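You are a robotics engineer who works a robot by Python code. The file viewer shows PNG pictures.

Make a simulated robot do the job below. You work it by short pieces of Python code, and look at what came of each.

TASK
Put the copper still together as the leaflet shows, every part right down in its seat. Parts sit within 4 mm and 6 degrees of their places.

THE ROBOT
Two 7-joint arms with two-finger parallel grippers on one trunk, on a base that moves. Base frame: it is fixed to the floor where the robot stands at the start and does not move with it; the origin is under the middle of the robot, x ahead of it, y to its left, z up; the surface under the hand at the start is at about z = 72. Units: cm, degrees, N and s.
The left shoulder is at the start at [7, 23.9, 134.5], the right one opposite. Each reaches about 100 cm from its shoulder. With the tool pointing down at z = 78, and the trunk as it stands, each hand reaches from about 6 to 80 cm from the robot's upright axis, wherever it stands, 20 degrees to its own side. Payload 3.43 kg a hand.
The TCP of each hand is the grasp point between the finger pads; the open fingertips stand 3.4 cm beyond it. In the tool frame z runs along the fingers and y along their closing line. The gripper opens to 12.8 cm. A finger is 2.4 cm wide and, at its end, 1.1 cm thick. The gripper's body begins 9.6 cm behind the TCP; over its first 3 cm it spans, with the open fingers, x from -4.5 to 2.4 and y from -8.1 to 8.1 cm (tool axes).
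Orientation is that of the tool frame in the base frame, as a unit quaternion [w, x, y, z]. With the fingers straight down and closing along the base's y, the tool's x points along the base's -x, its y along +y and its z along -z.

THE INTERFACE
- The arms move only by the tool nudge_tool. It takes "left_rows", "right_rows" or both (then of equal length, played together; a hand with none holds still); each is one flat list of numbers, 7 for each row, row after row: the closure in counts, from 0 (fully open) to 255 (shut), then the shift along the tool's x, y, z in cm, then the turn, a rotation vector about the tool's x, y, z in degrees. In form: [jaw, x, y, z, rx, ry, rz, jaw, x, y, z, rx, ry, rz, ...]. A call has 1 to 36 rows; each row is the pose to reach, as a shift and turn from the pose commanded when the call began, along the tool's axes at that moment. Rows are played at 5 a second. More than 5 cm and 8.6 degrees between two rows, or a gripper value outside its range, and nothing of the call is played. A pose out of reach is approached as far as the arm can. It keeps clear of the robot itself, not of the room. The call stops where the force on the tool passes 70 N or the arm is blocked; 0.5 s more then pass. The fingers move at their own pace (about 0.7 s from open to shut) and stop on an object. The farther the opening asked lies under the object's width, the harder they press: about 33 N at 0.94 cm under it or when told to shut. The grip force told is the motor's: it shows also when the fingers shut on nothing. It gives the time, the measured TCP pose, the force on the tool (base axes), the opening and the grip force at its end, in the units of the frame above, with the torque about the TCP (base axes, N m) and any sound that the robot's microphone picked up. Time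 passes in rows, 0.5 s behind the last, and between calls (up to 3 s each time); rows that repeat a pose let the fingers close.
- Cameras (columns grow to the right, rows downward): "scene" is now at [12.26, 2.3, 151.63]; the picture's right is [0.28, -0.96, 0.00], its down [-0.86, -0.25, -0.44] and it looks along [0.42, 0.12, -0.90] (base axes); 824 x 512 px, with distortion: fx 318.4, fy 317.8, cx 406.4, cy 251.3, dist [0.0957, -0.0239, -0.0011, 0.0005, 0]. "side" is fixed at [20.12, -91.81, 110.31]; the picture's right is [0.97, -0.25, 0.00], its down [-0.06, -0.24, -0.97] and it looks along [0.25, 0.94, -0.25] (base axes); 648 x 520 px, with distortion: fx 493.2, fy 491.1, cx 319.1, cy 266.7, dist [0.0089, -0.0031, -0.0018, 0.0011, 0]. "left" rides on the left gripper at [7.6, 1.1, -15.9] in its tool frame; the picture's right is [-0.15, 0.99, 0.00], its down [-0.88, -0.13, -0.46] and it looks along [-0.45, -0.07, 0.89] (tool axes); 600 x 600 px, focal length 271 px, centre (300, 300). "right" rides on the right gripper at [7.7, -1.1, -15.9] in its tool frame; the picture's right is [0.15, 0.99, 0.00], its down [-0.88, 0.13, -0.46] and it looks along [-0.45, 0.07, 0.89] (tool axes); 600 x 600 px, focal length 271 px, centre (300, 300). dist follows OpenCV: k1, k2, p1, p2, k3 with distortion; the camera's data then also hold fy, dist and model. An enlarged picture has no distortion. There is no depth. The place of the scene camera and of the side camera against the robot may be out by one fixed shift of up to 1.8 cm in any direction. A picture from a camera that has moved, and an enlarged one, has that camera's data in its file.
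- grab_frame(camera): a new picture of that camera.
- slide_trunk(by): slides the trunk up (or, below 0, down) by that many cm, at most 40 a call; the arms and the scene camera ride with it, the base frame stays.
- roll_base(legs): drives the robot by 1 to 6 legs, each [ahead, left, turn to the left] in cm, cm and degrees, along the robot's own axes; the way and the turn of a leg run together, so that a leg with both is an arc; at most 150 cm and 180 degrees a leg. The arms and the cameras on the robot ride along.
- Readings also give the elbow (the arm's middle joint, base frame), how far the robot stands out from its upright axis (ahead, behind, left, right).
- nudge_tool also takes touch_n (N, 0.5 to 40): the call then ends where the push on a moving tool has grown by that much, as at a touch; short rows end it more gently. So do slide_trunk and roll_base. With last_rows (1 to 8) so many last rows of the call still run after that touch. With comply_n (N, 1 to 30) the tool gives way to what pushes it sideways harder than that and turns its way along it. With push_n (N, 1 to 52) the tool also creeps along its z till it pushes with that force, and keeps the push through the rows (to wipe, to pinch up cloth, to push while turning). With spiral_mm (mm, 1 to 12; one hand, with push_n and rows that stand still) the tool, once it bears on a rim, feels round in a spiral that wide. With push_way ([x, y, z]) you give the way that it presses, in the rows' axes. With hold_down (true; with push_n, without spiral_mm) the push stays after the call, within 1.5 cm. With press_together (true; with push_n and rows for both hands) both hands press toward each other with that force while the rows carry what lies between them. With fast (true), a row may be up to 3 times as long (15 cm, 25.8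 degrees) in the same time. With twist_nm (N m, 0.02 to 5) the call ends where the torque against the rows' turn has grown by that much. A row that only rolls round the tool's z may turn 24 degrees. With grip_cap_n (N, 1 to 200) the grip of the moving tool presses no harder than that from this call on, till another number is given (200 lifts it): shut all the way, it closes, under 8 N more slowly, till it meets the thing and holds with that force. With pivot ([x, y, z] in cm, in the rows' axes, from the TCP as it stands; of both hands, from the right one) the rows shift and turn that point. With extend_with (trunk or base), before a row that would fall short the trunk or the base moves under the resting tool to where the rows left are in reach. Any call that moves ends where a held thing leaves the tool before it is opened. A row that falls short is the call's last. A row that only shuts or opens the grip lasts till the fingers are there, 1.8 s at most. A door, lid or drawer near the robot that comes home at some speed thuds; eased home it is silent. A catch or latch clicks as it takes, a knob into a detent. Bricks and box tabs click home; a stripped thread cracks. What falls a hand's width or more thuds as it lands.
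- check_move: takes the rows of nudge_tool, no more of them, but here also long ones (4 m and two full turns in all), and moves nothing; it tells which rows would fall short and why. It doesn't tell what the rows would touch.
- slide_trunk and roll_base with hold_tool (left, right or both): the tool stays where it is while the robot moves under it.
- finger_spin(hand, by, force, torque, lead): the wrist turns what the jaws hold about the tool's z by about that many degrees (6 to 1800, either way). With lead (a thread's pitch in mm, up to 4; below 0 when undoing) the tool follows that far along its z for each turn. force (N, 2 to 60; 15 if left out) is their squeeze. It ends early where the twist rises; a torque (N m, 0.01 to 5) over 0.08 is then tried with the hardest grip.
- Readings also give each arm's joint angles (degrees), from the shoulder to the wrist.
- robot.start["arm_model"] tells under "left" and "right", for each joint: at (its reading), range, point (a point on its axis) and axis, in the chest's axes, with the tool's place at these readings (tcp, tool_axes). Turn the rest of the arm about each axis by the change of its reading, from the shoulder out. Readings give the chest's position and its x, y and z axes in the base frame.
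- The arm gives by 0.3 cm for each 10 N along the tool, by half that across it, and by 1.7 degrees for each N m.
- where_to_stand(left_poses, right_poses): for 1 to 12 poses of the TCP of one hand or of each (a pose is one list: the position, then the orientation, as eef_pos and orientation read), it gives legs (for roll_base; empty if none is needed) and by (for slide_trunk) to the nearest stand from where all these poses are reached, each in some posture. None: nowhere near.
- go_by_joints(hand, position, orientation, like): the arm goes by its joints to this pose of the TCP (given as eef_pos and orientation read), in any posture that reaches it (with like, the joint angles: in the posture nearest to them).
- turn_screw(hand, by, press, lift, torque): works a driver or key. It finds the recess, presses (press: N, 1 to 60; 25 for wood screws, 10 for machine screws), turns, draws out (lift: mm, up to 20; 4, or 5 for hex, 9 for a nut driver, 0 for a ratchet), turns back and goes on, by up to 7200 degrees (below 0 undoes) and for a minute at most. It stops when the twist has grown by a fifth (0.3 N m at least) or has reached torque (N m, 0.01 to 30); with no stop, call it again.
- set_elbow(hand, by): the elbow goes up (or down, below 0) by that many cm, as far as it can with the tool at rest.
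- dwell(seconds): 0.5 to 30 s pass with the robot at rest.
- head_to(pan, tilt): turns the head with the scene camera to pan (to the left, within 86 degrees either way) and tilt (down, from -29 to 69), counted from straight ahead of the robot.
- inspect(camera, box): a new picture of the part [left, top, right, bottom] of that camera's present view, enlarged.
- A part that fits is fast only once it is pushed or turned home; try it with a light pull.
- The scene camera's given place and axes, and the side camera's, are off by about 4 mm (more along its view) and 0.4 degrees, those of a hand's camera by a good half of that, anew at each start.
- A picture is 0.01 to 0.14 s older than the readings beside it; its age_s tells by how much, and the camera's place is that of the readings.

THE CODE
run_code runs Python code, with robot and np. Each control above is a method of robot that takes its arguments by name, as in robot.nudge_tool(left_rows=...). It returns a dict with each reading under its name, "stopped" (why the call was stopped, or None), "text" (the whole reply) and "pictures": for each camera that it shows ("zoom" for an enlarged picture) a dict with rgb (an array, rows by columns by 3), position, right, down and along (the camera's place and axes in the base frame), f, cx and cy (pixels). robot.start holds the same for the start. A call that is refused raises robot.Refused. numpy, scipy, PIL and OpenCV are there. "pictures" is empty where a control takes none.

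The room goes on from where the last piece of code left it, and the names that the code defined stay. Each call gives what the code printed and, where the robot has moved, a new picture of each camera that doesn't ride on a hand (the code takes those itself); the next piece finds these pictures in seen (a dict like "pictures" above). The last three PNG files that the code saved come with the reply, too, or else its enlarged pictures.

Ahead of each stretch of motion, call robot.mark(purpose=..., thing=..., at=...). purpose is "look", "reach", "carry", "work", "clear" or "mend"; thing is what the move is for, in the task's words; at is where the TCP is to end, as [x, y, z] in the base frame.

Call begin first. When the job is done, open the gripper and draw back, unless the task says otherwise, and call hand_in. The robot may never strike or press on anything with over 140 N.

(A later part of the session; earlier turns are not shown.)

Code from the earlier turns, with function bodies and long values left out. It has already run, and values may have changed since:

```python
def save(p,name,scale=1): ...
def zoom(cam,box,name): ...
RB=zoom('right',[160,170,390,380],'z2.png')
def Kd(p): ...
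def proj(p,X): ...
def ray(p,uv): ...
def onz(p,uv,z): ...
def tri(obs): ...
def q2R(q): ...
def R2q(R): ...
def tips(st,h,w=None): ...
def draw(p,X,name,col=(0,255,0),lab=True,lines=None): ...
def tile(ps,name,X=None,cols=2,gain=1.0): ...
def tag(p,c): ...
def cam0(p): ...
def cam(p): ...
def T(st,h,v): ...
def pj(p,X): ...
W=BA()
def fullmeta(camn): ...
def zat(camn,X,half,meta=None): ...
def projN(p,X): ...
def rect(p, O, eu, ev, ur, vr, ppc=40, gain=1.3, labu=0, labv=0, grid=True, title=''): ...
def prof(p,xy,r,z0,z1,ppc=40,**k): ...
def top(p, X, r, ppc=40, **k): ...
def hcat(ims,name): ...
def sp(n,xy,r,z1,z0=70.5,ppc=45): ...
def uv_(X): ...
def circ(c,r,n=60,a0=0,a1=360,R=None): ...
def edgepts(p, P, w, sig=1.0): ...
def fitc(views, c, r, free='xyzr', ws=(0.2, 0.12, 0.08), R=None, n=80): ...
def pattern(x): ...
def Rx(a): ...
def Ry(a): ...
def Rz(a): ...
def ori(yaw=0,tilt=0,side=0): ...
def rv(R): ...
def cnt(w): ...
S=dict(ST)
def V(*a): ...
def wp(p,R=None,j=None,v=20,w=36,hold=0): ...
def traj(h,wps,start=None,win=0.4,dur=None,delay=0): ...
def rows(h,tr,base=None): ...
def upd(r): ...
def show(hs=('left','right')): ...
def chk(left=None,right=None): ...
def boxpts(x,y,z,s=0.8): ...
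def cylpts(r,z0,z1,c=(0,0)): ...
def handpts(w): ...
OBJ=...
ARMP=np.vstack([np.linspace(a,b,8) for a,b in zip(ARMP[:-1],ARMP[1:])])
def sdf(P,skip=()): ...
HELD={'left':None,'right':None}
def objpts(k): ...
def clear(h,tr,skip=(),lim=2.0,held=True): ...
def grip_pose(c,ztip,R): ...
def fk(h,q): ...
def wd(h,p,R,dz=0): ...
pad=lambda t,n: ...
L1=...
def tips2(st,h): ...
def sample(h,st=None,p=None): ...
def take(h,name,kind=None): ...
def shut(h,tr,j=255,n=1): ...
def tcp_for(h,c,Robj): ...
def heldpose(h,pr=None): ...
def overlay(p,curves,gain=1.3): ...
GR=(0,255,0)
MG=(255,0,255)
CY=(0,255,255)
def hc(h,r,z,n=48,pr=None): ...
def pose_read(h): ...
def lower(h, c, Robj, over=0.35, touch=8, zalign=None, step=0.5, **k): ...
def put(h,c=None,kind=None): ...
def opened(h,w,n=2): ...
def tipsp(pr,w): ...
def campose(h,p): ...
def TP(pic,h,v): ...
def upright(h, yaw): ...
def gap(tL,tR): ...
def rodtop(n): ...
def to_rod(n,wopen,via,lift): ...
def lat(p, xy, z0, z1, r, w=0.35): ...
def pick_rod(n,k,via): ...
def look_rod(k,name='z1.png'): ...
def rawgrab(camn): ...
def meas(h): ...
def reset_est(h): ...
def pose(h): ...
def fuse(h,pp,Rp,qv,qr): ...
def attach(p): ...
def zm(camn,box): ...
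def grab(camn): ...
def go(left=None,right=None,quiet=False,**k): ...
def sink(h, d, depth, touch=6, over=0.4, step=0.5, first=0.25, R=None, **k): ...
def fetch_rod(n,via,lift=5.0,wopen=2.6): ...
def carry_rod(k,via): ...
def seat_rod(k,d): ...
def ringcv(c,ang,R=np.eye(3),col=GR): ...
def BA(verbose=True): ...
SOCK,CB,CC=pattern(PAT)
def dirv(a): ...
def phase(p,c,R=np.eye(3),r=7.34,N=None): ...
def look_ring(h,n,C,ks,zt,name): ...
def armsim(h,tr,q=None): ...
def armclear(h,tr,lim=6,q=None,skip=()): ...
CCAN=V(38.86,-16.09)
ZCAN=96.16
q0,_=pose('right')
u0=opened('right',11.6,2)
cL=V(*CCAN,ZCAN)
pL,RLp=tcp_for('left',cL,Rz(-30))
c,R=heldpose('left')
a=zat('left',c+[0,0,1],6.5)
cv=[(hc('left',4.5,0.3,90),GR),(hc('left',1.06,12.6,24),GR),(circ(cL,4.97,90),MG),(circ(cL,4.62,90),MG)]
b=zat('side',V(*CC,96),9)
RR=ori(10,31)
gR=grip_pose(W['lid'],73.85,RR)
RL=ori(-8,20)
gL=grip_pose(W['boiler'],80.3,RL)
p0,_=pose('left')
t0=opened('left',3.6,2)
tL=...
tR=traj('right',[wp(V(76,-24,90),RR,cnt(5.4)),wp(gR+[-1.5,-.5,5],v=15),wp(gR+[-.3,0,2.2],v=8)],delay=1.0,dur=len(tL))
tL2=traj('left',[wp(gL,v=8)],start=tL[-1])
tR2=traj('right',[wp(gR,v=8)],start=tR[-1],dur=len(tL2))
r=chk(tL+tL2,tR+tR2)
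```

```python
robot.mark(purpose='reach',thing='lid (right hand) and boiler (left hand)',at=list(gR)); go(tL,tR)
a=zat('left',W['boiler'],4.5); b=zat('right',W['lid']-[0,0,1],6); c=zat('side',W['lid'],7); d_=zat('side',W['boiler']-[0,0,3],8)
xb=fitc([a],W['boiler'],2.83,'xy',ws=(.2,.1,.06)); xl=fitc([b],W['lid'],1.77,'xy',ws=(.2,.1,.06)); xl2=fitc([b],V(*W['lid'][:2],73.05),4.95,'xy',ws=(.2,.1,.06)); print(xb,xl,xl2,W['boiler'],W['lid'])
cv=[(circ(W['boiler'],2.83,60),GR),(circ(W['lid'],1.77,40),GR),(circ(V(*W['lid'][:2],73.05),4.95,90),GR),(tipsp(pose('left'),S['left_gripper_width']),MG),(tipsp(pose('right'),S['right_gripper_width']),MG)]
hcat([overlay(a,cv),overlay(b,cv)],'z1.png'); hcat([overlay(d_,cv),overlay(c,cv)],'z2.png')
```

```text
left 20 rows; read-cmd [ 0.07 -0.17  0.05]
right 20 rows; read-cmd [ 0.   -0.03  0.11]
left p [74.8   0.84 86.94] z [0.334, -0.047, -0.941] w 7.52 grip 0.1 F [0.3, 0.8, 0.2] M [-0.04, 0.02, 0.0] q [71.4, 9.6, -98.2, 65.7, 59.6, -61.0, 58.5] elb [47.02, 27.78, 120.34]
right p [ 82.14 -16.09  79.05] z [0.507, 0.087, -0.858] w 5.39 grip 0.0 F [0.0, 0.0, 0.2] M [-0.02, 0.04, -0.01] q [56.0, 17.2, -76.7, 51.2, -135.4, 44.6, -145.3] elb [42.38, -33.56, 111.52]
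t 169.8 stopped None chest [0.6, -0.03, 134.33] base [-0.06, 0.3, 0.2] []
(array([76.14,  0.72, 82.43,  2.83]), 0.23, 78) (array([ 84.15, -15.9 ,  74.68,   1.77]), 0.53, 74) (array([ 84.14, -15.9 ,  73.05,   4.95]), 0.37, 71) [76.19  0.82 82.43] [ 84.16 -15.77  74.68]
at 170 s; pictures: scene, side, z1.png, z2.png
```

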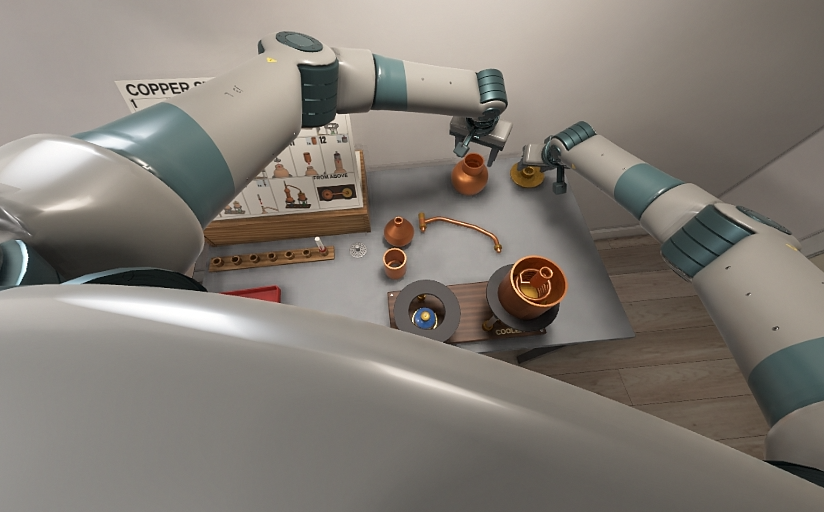

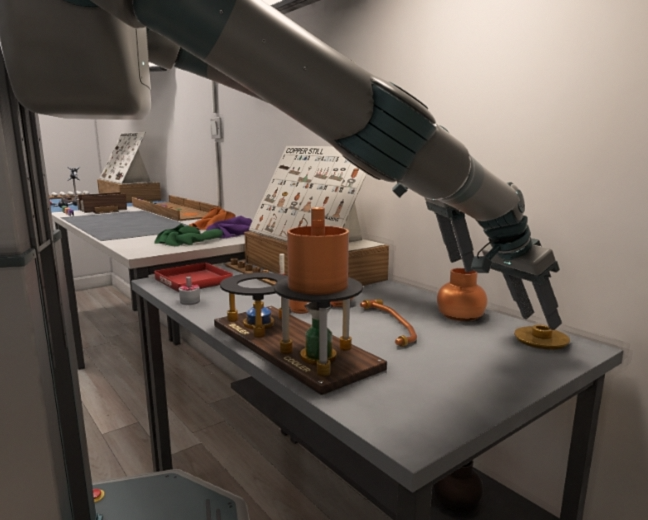

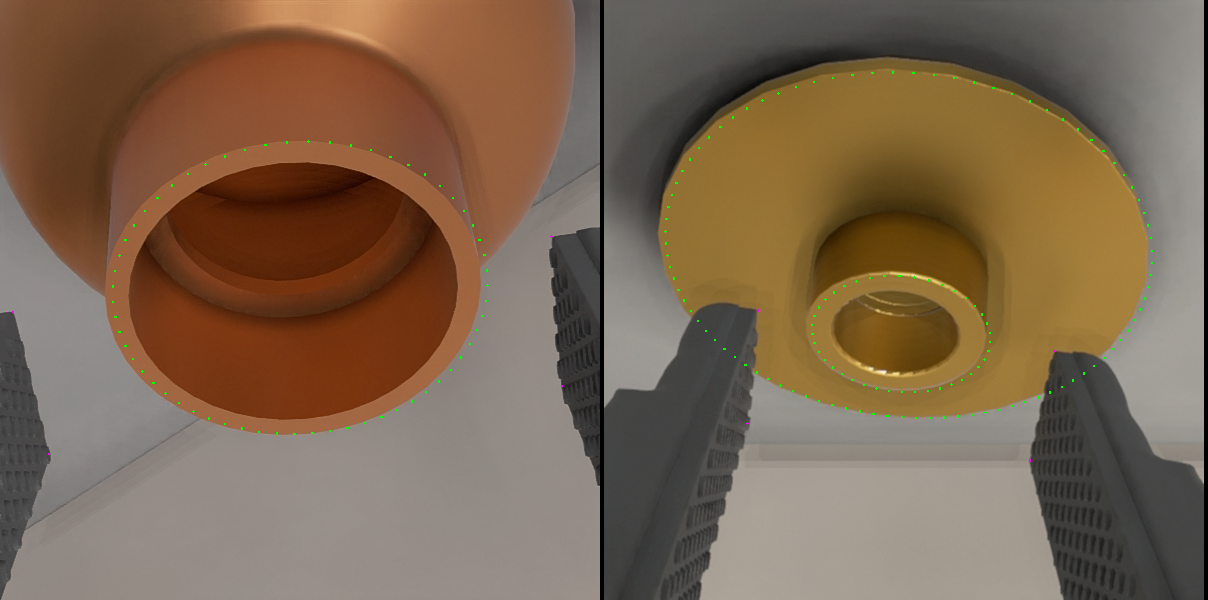

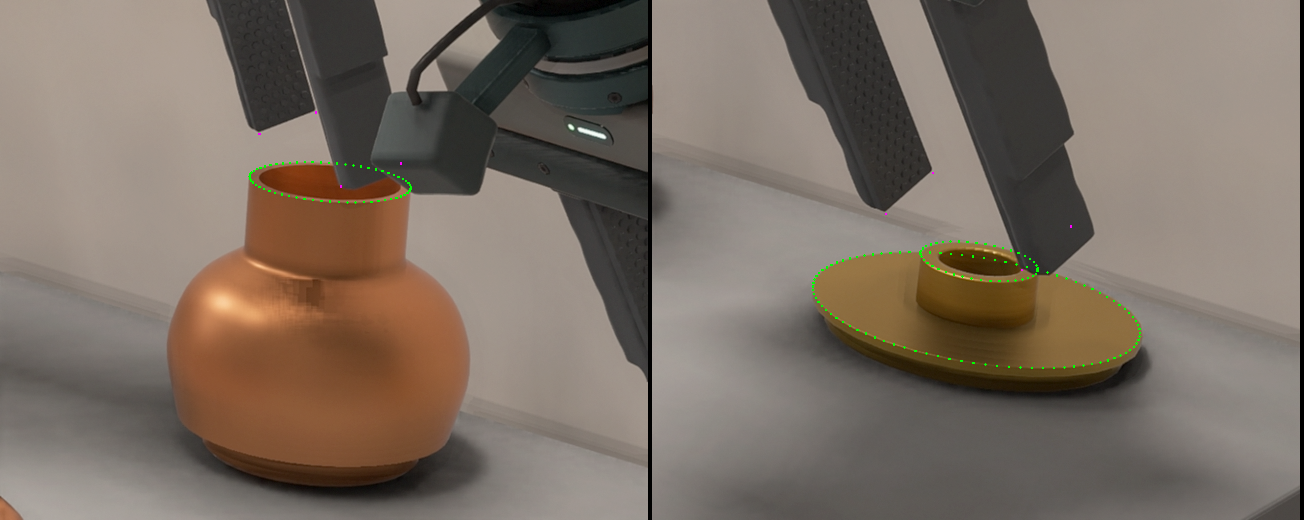

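```python
W['boiler'][:2]=xb[0][:2]; W['lid'][:2]=xl[0][:2]
for n in('boiler','lid'): OBJ[n][1][:2]=W[n][:2]
gR=grip_pose(W['lid'],73.85,RR)+0.35*dirv(10); gL=grip_pose(W['boiler'],80.3,RL)+0.2*dirv(-8)
tL=traj('left',[wp(gL,RL,cnt(7.0),v=8)]); tR=traj('right',[wp(gR,RR,cnt(4.8),v=8)],dur=len(tL))
robot.mark(purpose='reach',thing='lid and boiler',at=list(gR)); go(shut('left',tL,n=2),shut('right',tR,n=2))
take('left','boiler'); take('right','lid')
assert 5.3<S['left_gripper_width']<5.8 and 3.2<S['right_gripper_width']<3.7
for h in HELD: HELD[h]['p'][1]=0
p0,_=pose('left'); q0,_=pose('right')
tR=traj('right',[wp(q0+[-1.5,0,5],v=10),wp(V(74,-21,100),v=16),wp(V(69,-21,107),v=14)])
tL=traj('left',[wp(p0+[-1,0,5],v=10),wp(V(67,8,101),v=15)],dur=len(tR))
clear('left',tL); clear('right',tR); armclear('left',tL); armclear('right',tR); print(min(gap(tL,tR))); r=chk(tL,tR); assert 'short' not in r['text']
robot.mark(purpose='carry',thing='lid and boiler, lifted toward the still',at=list(tR[-1][0])); go(tL,tR)
ims=[]
for h,r_,z in(('left',2.83,10.43),('right',4.95,1.05)):
    c,R=heldpose(h); a=zat(h,c+z*R[:,2],6); b=zat('side',c+z*R[:,2]/2,8); cv=[(hc(h,r_,z,80),GR),(hc(h,3.85 if h=='left' else 4.52,0,80),CY)]
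    ims.append([overlay(a,cv),overlay(b,cv)])
hcat(ims[0],'z1.png'); hcat(ims[1],'z2.png')
```

```text
left 7 rows; read-cmd [ 0.02  0.07 -0.09]
right 7 rows; read-cmd [-0.06  0.03 -0.18]
left p [75.2   0.89 83.45] z [0.341, -0.048, -0.939] w 5.65 grip 33.4 F [-0.8, -0.3, 0.1] M [0.02, -0.02, 0.03] q [68.3, 7.9, -98.2, 60.4, 57.9, -57.6, 56.6] elb [46.92, 26.93, 118.08]
right p [ 82.74 -16.12  76.68] z [0.506, 0.089, -0.858] w 3.45 grip 33.1 F [-0.4, 0.3, -0.2] M [0.01, 0.03, 0.01] q [55.4, 14.0, -77.0, 43.2, -132.8, 40.2, -149.9] elb [42.42, -31.17, 111.0]
t 171.9 stopped None chest [0.58, -0.04, 134.33] base [-0.06, 0.3, 0.2] []
boiler in tool [ 3.04 -0.03 11.08] w 5.65
lid in tool [ 1.18 -0.02  4.75] w 3.45
left clear: [((0.17, 0), ('held', 'table'))]
right clear: [((0.25, 0), ('held', 'table')), ((1.39, 0), ('hand', 'table'))]
left arm: [] end q [ 81.  27. -95.  99.  62. -74.  69.] elbow [ 46.3  40.1 128.2]
right arm: [] end q [  69.   43.  -71.  109. -128.   79. -127.] elbow [ 38.7 -51.2 123. ]
5.1
15 rows: every row is in reach
left 15 rows; read-cmd [ 0.03 -0.06 -0.04]
right 15 rows; read-cmd [-0.06  0.18  0.16]
left p [ 67.02   7.96 100.97] z [0.34, -0.048, -0.939] w 5.65 grip 32.7 F [-0.1, -0.5, -2.4] M [-0.01, 0.02, 0.0] q [81.8, 26.8, -95.7, 100.1, 61.8, -74.5, 70.2] elb [46.6, 40.19, 128.56]
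right p [ 68.95 -20.85 107.13] z [0.506, 0.089, -0.858] w 3.45 grip 33.4 F [0.0, -0.4, -0.8] M [0.01, 0.03, 0.02] q [67.7, 43.2, -69.9, 109.9, -128.5, 80.3, -127.4] elb [38.42, -51.16, 123.25]
t 175.4 stopped None chest [0.63, -0.02, 134.46] base [-0.06, 0.3, 0.2] []
at 175 s; pictures: scene, side, z1.png, z2.png
```

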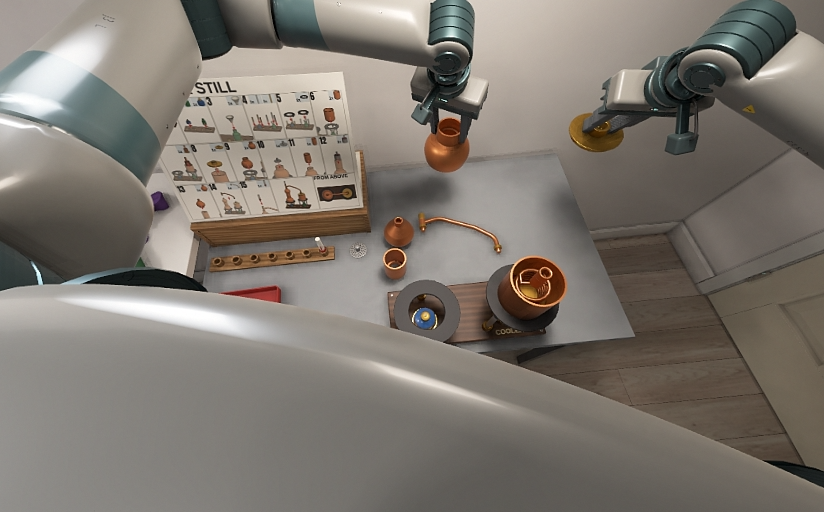

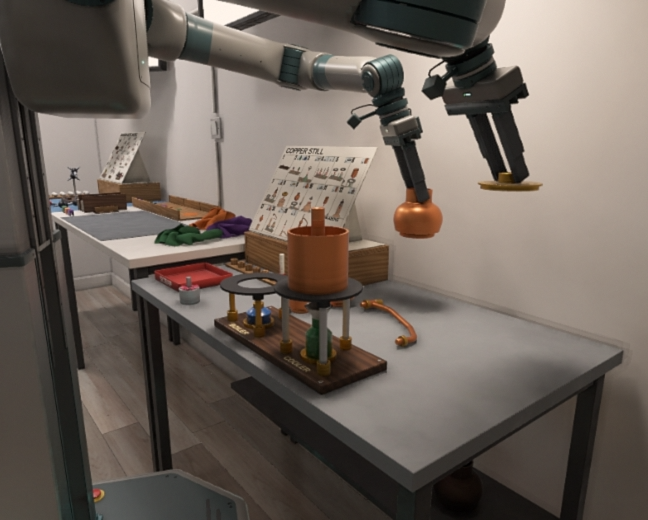

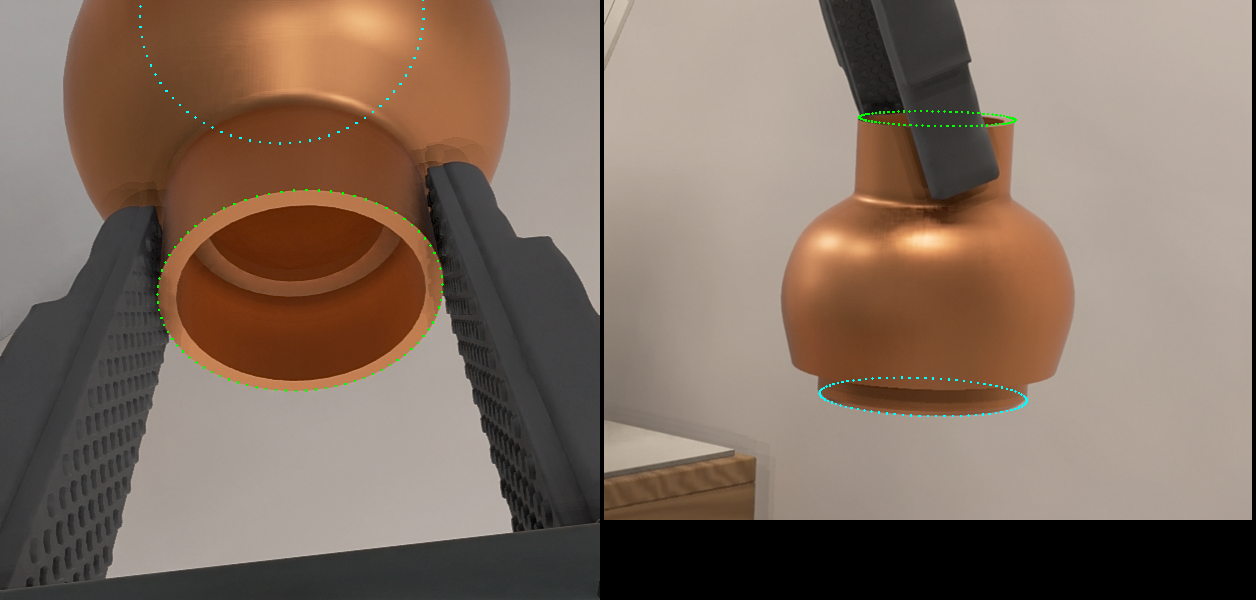

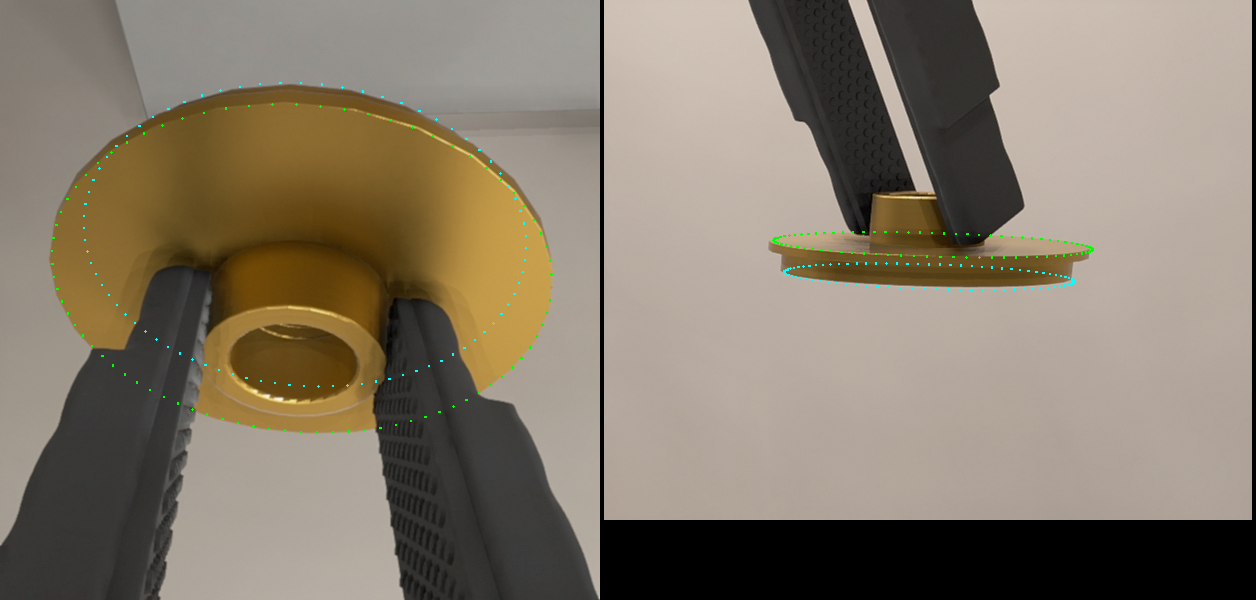

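```python
X=V(*CCAN,99.78); vs=[zat('side',X,2),zat('scene',X,2)]; x=fitc(vs,X,1.06,'xyz',ws=(.2,.1,.06)); print('stub',x); STUB=x[0][:3]
Xa=ARMP.mean(0); print(Xa,ARMP[0],ARMP[-1])
AS=zat('scene',Xa,10.5); AD=zat('side',Xa,11); AR=RB
rect(AS,V(0,0,72.9),[0,-1,0],[1,0,0],(-15,14),(47,64),42).save('z1.png')
save(AD,'z2.png',2)
rect(AR,V(0,0,72.9),[0,-1,0],[1,0,0],(-15,14),(47,64),42).save('z3.png')
```

```text
stub (array([ 38.86, -15.97,  99.79,   1.06]), 0.39, 145)
[59.06 -0.15 72.8 ] [ 55.56 -12.07  72.8 ] [61.4  11.46 72.8 ]
at 175 s; pictures: z1.png, z2.png, z3.png
```

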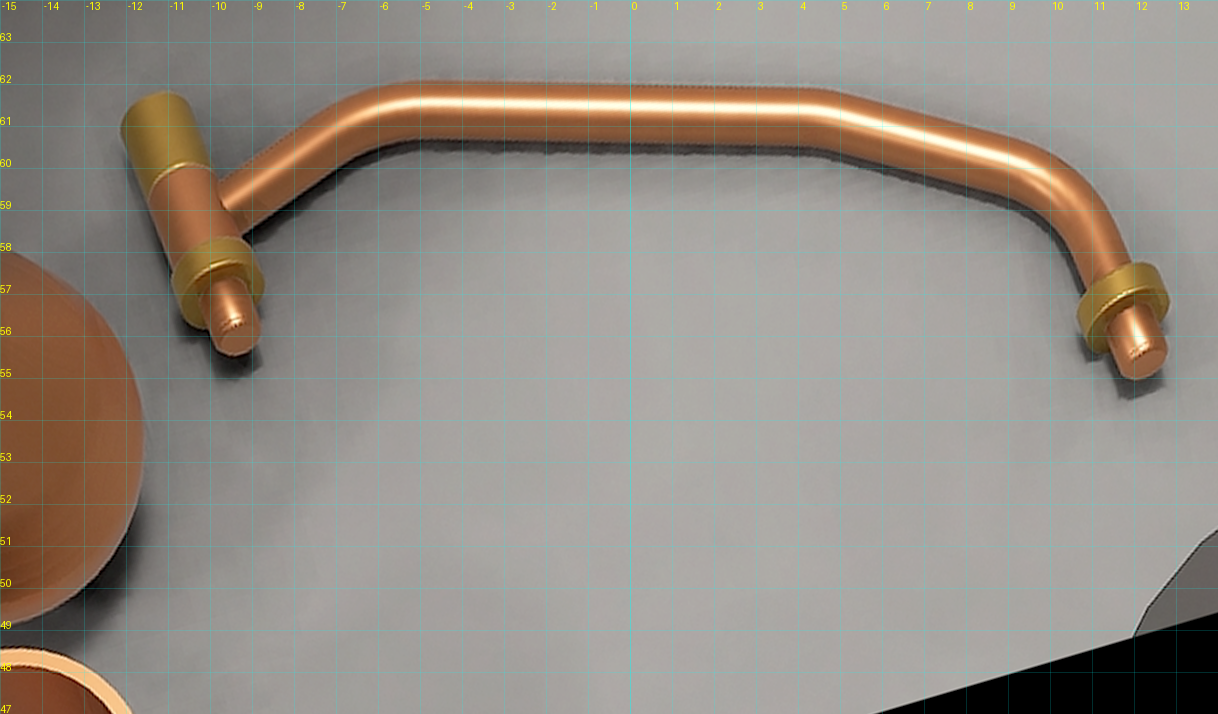

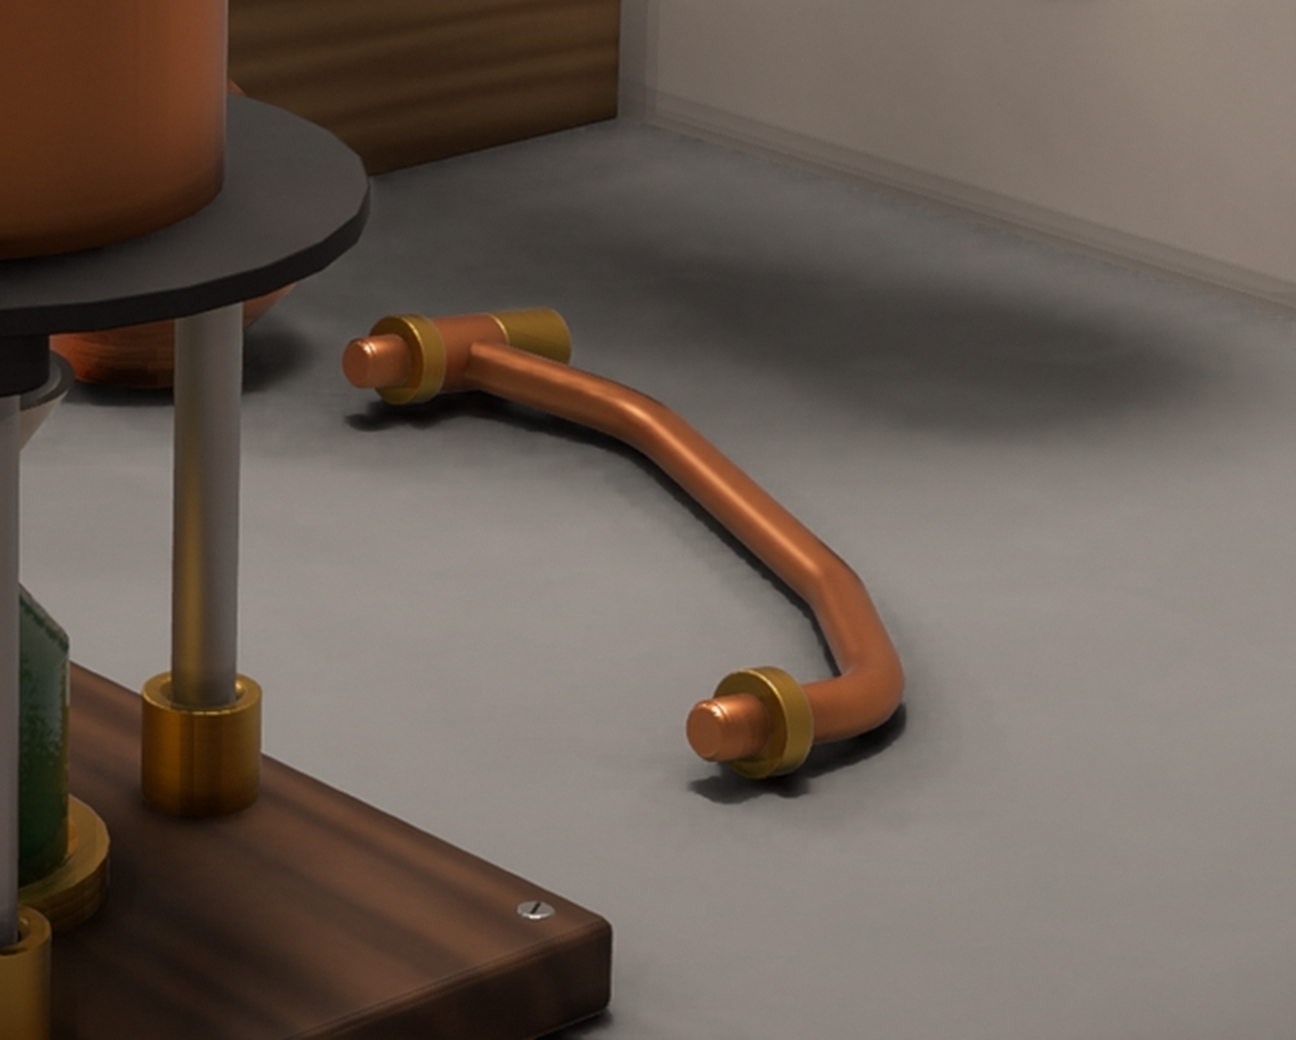

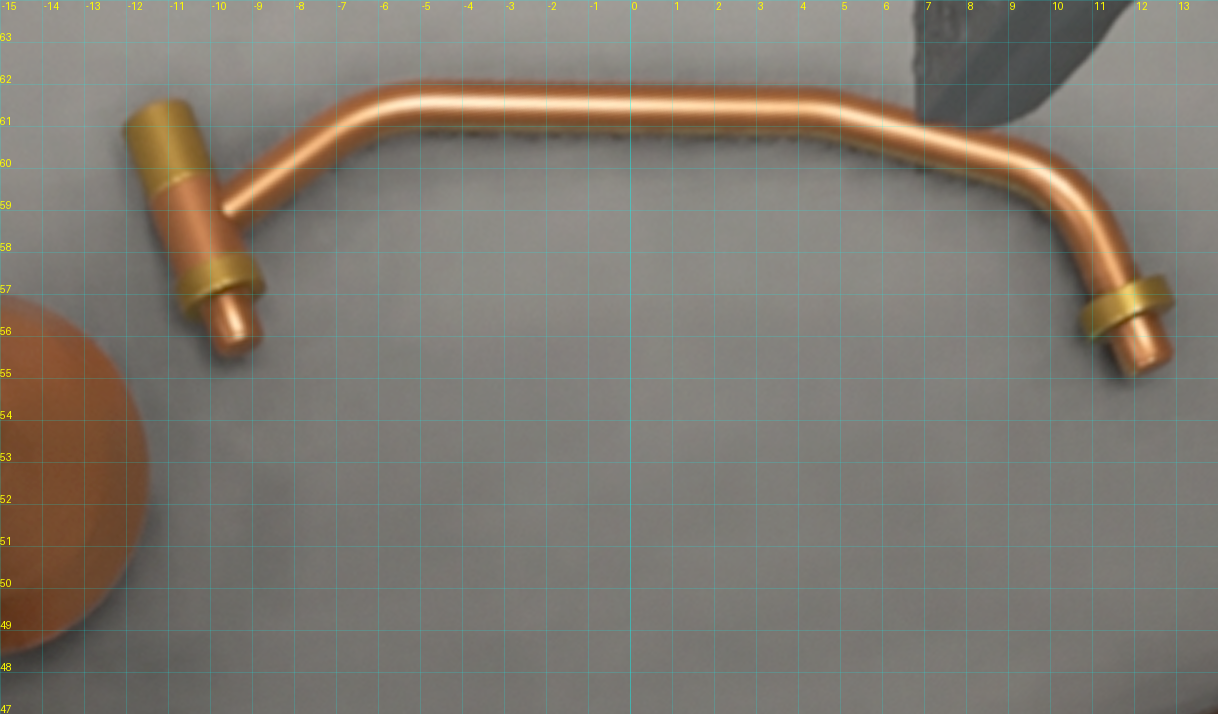

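```python
def after(r):
    upd(r)
    for h in('left','right'): reset_est(h)
    show()
robot.mark(purpose='carry',thing='lid and boiler toward the still',at=list(pose('right')[0]-[15,0,0]))
after(robot.roll_base(legs=[[-15,0,0]]))
X=STUB; v=zat('scene',X,2); print('scene stub',fitc([v],X,1.06,'xy',ws=(.4,.2,.1))[0][:3]-X)
v=zat('scene',W['ring1p'],8.5); print('scene ring1',fitc([v],W['ring1p'],7.34,'xy',ws=(.4,.2,.1))[0][:3]-W['ring1p'])
ims=[]
for h,r_,z in(('left',2.83,10.43),('right',4.95,1.05)):
    c,R=heldpose(h); b=zat('side',c+z*R[:,2]/2,8); cv=[(hc(h,r_,z,80),GR),(hc(h,3.85 if h=='left' else 4.52,0,80),CY)]; ims.append(overlay(b,cv))
hcat(ims,'z1.png')
```

```text
left p [ 51.96   8.05 100.85] z [0.34, -0.047, -0.939] w 5.65 grip 33.1 F [-0.6, -0.2, -2.7] M [-0.04, 0.0, -0.02] q [81.8, 26.8, -95.7, 100.1, 61.7, -74.5, 70.2] elb [31.4, 40.3, 128.44]
right p [ 53.94 -20.77 107.09] z [0.506, 0.09, -0.858] w 3.45 grip 32.9 F [0.1, 0.2, -1.1] M [-0.01, 0.04, 0.0] q [67.7, 43.2, -69.9, 110.0, -128.5, 80.3, -127.4] elb [23.02, -51.01, 123.0]
t 177.7 stopped None chest [-14.35, -0.19, 134.51] base [-15.11, 0.11, 0.1] []
scene stub [-0.03  0.01  0.  ]
scene ring1 [-0.03 -0.01  0.  ]
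at 178 s; pictures: scene, side, z1.png
```

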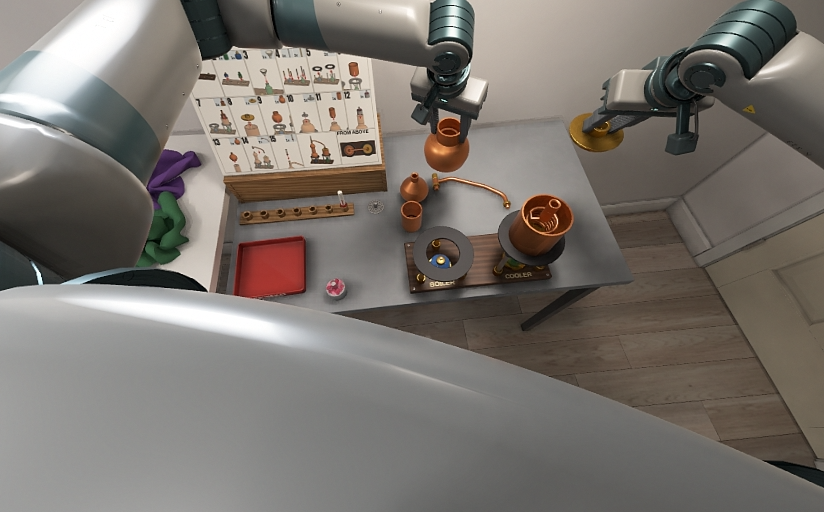

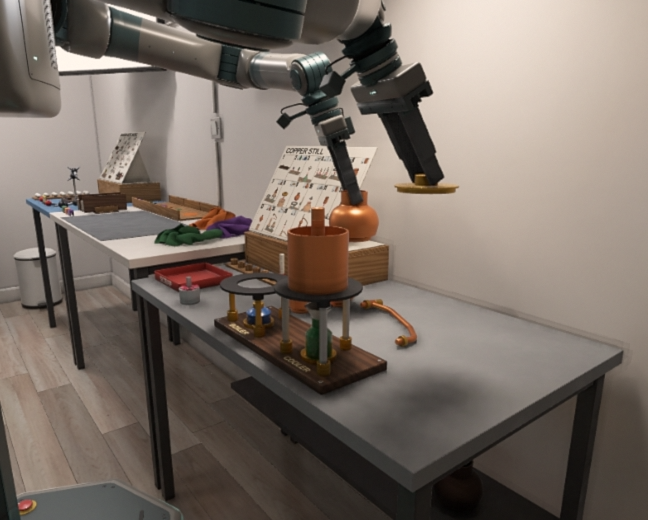

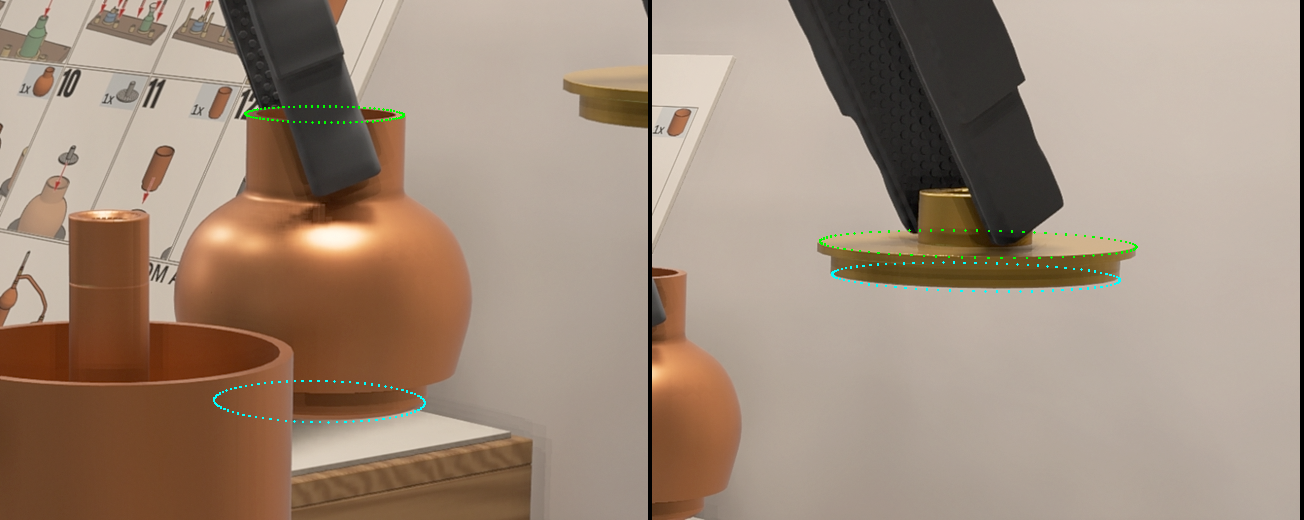

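```python
cR=V(38.86,-16.02,99.79); pR,RRp=tcp_for('right',cR,Rz(10)); CR1=W['ring1p'][:2]; cL=V(*CR1,82.8); pL,RLp=tcp_for('left',cL,Rz(-12))
tR=traj('right',[wp(pR+[1.5,-.5,3],RRp,v=14),wp(pR+[0,0,.8],v=6,hold=.2)])
tL=traj('left',[wp(pL+[2.5,.7,4],RLp,v=16),wp(pL+[0,0,.8],v=7,hold=.2)])
clear('left',tL); clear('right',tR); armclear('left',tL); armclear('right',tR); print(min(wd('right',p,R) for p,R,j in tR),min(gap(tL,tR))); r=chk(tL,tR); assert 'short' not in r['text']
robot.mark(purpose='carry',thing='lid over the coil pipe, boiler over its ring',at=list(pR)); go(tL,tR)
c,R=heldpose('right'); print(c-cR,R[:,2])
a=zat('right',c-[0,0,1],6.5); b=zat('side',c-[0,0,1],6); s_=zat('scene',c-[0,0,1],6)
cv=[(hc('right',4.95,1.05,90),GR),(hc('right',1.77,2.68,40),GR),(hc('right',4.52,0,60),CY),(circ(V(*CCAN,ZCAN),4.97,90),MG),(circ(STUB,1.06,30),MG)]
hcat([overlay(a,cv),overlay(b,cv,1.3)],'z1.png'); overlay(s_,cv).save('z2.png'); prof(b,cR[:2],6,94,104,70,gain=1.3).save('z3.png')
```

```text
left clear: [((0.8, 12), ('held', 'ring1'))]
right clear: [((1.99, 10), ('held', 'coil'))]
left arm: [] end q [  73.   24. -104.  130.   44.  -85.   91.] elbow [ 30.5  37.9 121.7]
right arm: [] end q [  62.   47.  -73.  137. -135.   87. -117.] elbow [ 20.4 -53.6 120.2]
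35.2345023965691 9.6
13 rows: every row is in reach
left 13 rows; read-cmd [-0.08 -0.   -0.02]
right 13 rows; read-cmd [-0.02  0.05  0.11]
left p [30.09  2.59 95.04] z [0.324, -0.116, -0.939] w 5.65 grip 33.2 F [-0.2, 0.5, -2.3] M [0.02, 0.06, -0.01] q [72.0, 23.2, -103.4, 129.6, 43.8, -85.7, 90.9] elb [30.48, 37.84, 121.5]
right p [ 37.5  -16.47 105.34] z [0.485, 0.173, -0.857] w 3.45 grip 33.0 F [-0.3, -0.6, -1.2] M [0.04, 0.0, -0.01] q [61.4, 47.3, -73.4, 137.5, -135.1, 87.3, -115.9] elb [20.0, -53.19, 120.37]
t 180.8 stopped None chest [-14.52, -0.09, 134.64] base [-15.11, 0.11, 0.1] []
[-0.    0.03  0.88] [-0.  0.  1.]
at 181 s; pictures: scene, side, z1.png, z2.png, z3.png
```

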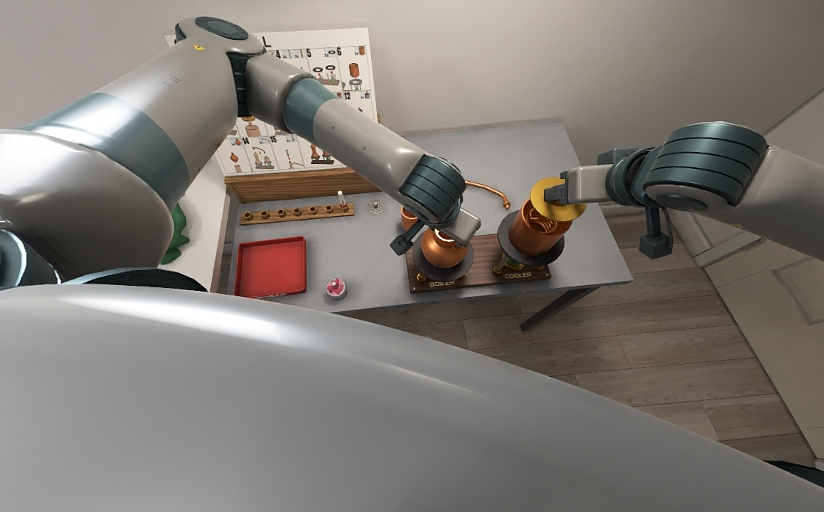

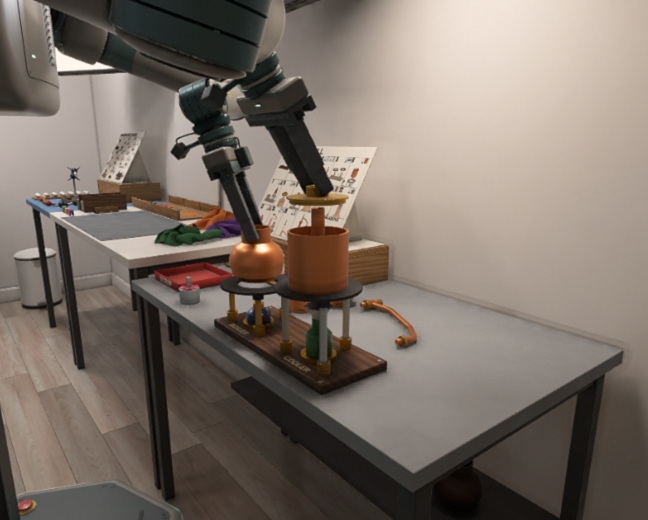

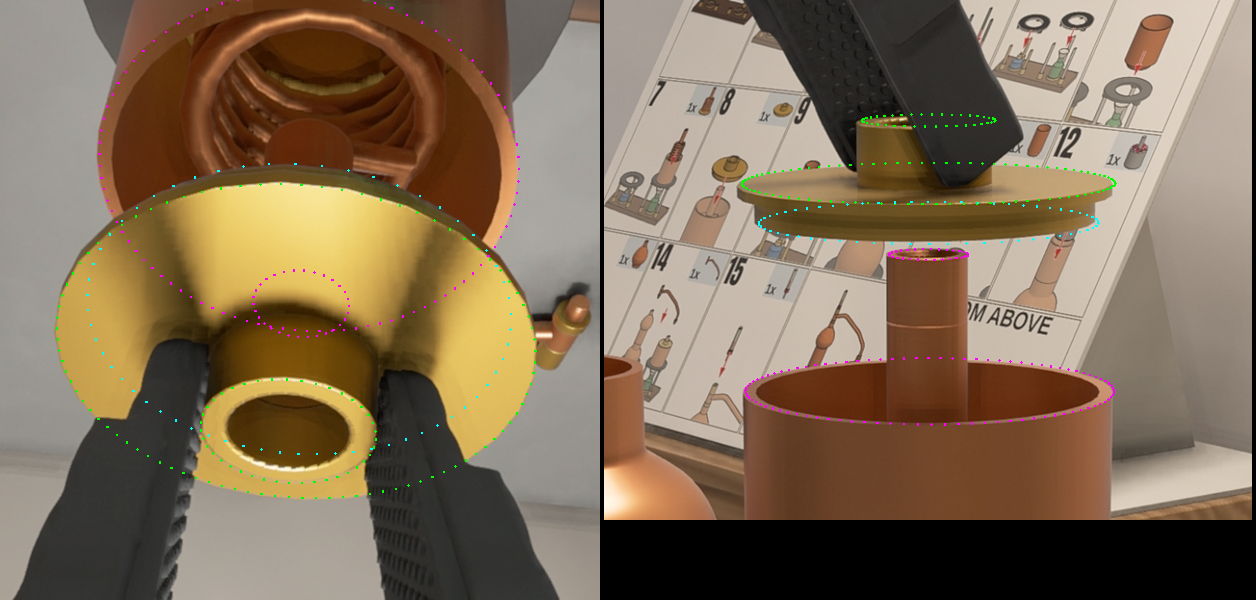

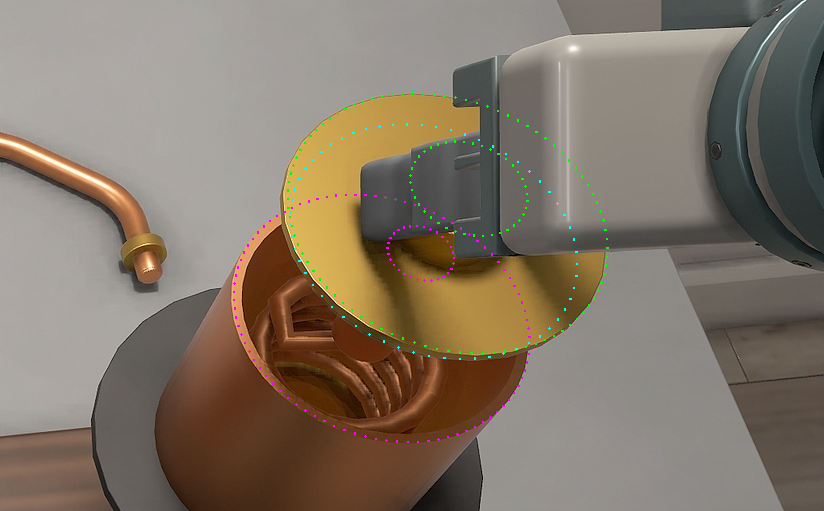

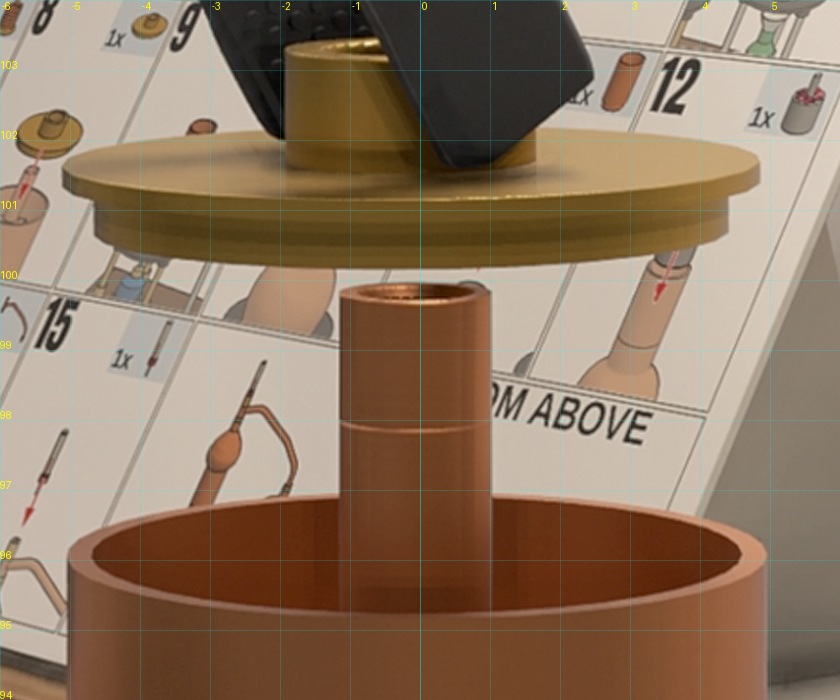

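```python
robot.mark(purpose='carry',thing='lid onto the cooler can',at=list(pR-[0,0,4.4]))
r=sink('right',(0.06,-0.08),5.25,touch=8,over=0.6,first=0.4,step=0.5); print(heldpose('right')[0])
b=zat('side',V(*CC,97),6); prof(b,CC,6,93,102,60,gain=1.3).save('z3.png')
c,R=heldpose('left'); print(c-cL,R[:,2])
a=zat('left',c+[0,0,3],8); b=zat('side',c+[0,0,3],8)
cv=[(hc('left',2.83,10.43,60),GR),(hc('left',3.87,0,60),CY),(circ(W['ring1p'],7.34,90),MG),(circ(W['ring1p'],4.05,60),MG)]
hcat([overlay(a,cv,1.6),overlay(b,cv,1.6)],'z1.png'); prof(b,CR1,8,80,89,60,gain=1.7).save('z2.png')
```

```text
right 12 rows; read-cmd [0.   0.03 0.52]
right p [ 37.56 -16.53 100.01] z [0.486, 0.175, -0.856] w 3.45 grip 33.0 F [0.1, -0.1, 1.0] M [0.09, 0.01, 0.03] q [55.9, 47.7, -76.3, 134.4, -142.6, 82.2, -116.9] elb [18.15, -53.15, 117.76]
t 184.0 stopped stopped in row 12 (right hand): the force on the tool changed by as much as was asked; the commanded pose now lies on the row's line, as far along as the tool got chest [-14.51, -0.09, 134.63] base [-15.11, 0.11, 0.1] []
went down 5.33 of 5.25
[ 38.92 -16.05  95.34]
[-0.06  0.03  0.79] [-0. -0.  1.]
at 184 s; pictures: scene, side, z3.png, z1.png, z2.png
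```

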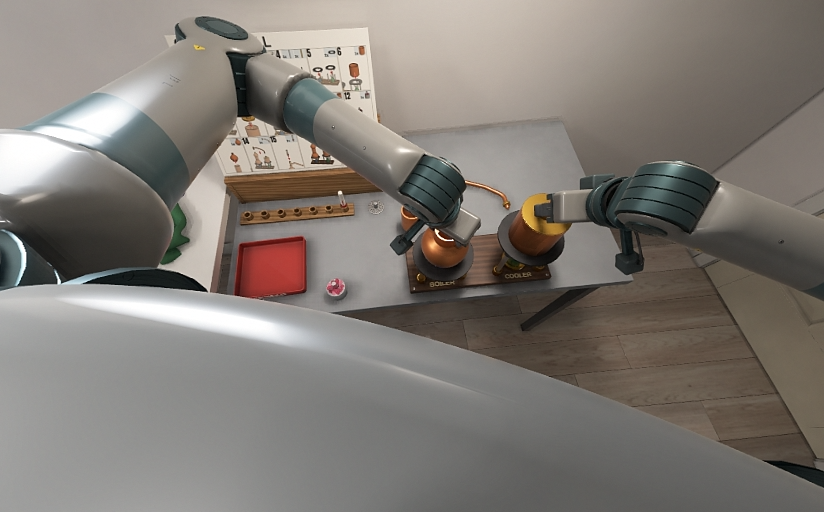

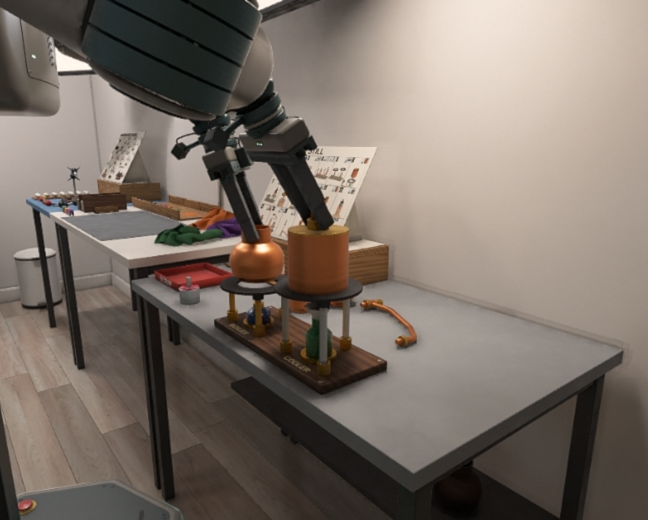

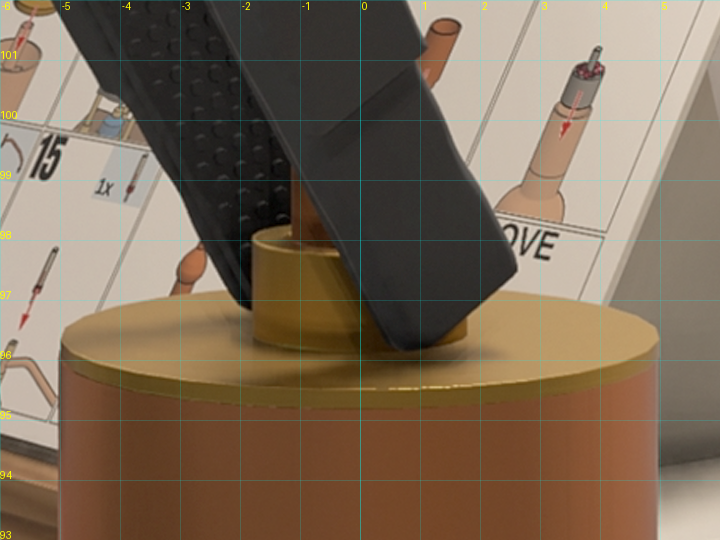

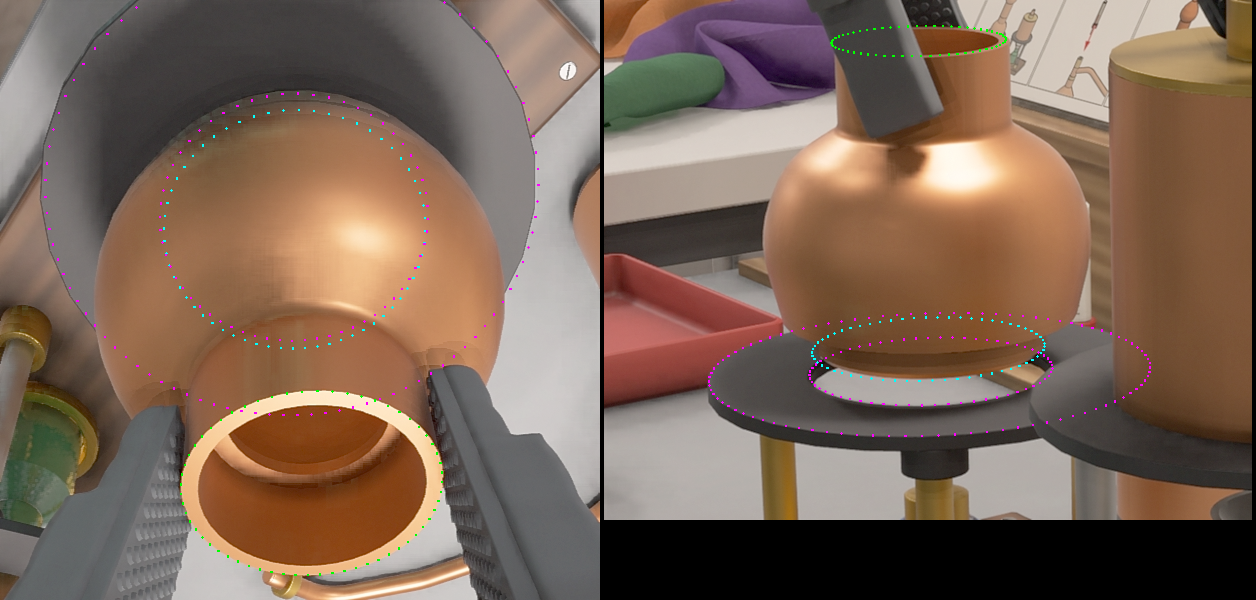

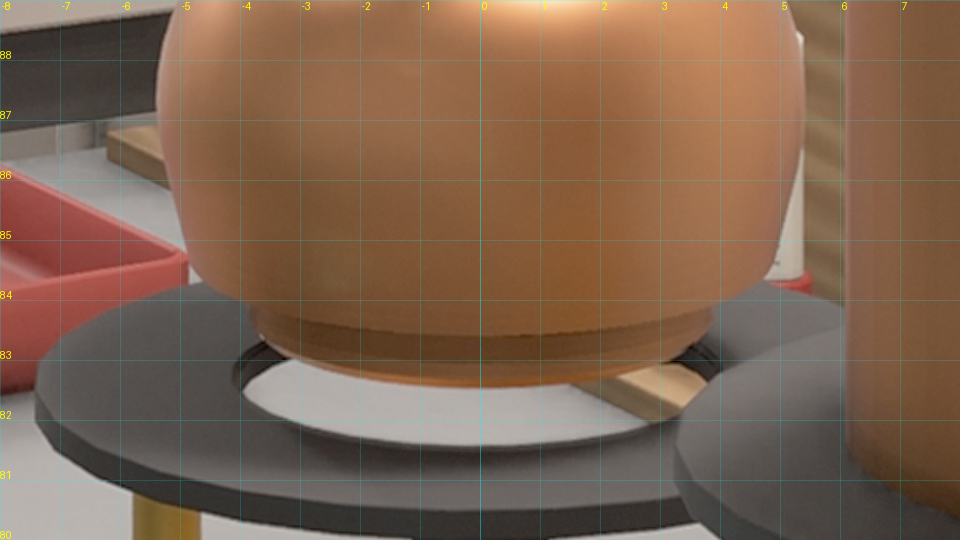

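```python
robot.mark(purpose='carry',thing='boiler into its ring',at=list(pL-[0,0,1.2]))
r=sink('left',(-0.05,-0.1),2.0,touch=8,over=0.6,first=0.35,step=0.45); print(heldpose('left')[0])
b=zat('side',V(*CR1,86),8); prof(b,CR1,8,80,94,45,gain=1.7).save('z2.png')
s_=zat('side',W['sieve'],3); print(W['sieve']); hcat([prof(s_,W['sieve'],3,71,76,80),top(zat('scene',W['sieve'],3),V(*W['sieve'][:2],72.25),3,70)],'z1.png')
```

```text
left 6 rows; read-cmd [-0.07 -0.01  0.54]
left p [30.    2.49 92.98] z [0.324, -0.116, -0.939] w 5.65 grip 32.8 F [-0.8, 1.0, -0.1] M [-0.08, 0.03, 0.03] q [69.8, 23.1, -104.3, 128.0, 41.2, -84.8, 90.4] elb [29.74, 37.93, 120.21]
t 186.0 stopped stopped in row 6 (left hand): the force on the tool changed by as much as was asked; the commanded pose now lies on the row's line, as far along as the tool got chest [-14.55, -0.08, 134.63] base [-15.11, 0.11, 0.1] []
went down 2.06 of 2.0
[30.92  2.17 81.53]
[45.26 25.2  74.38]
at 186 s; pictures: scene, side, z2.png, z1.png
```

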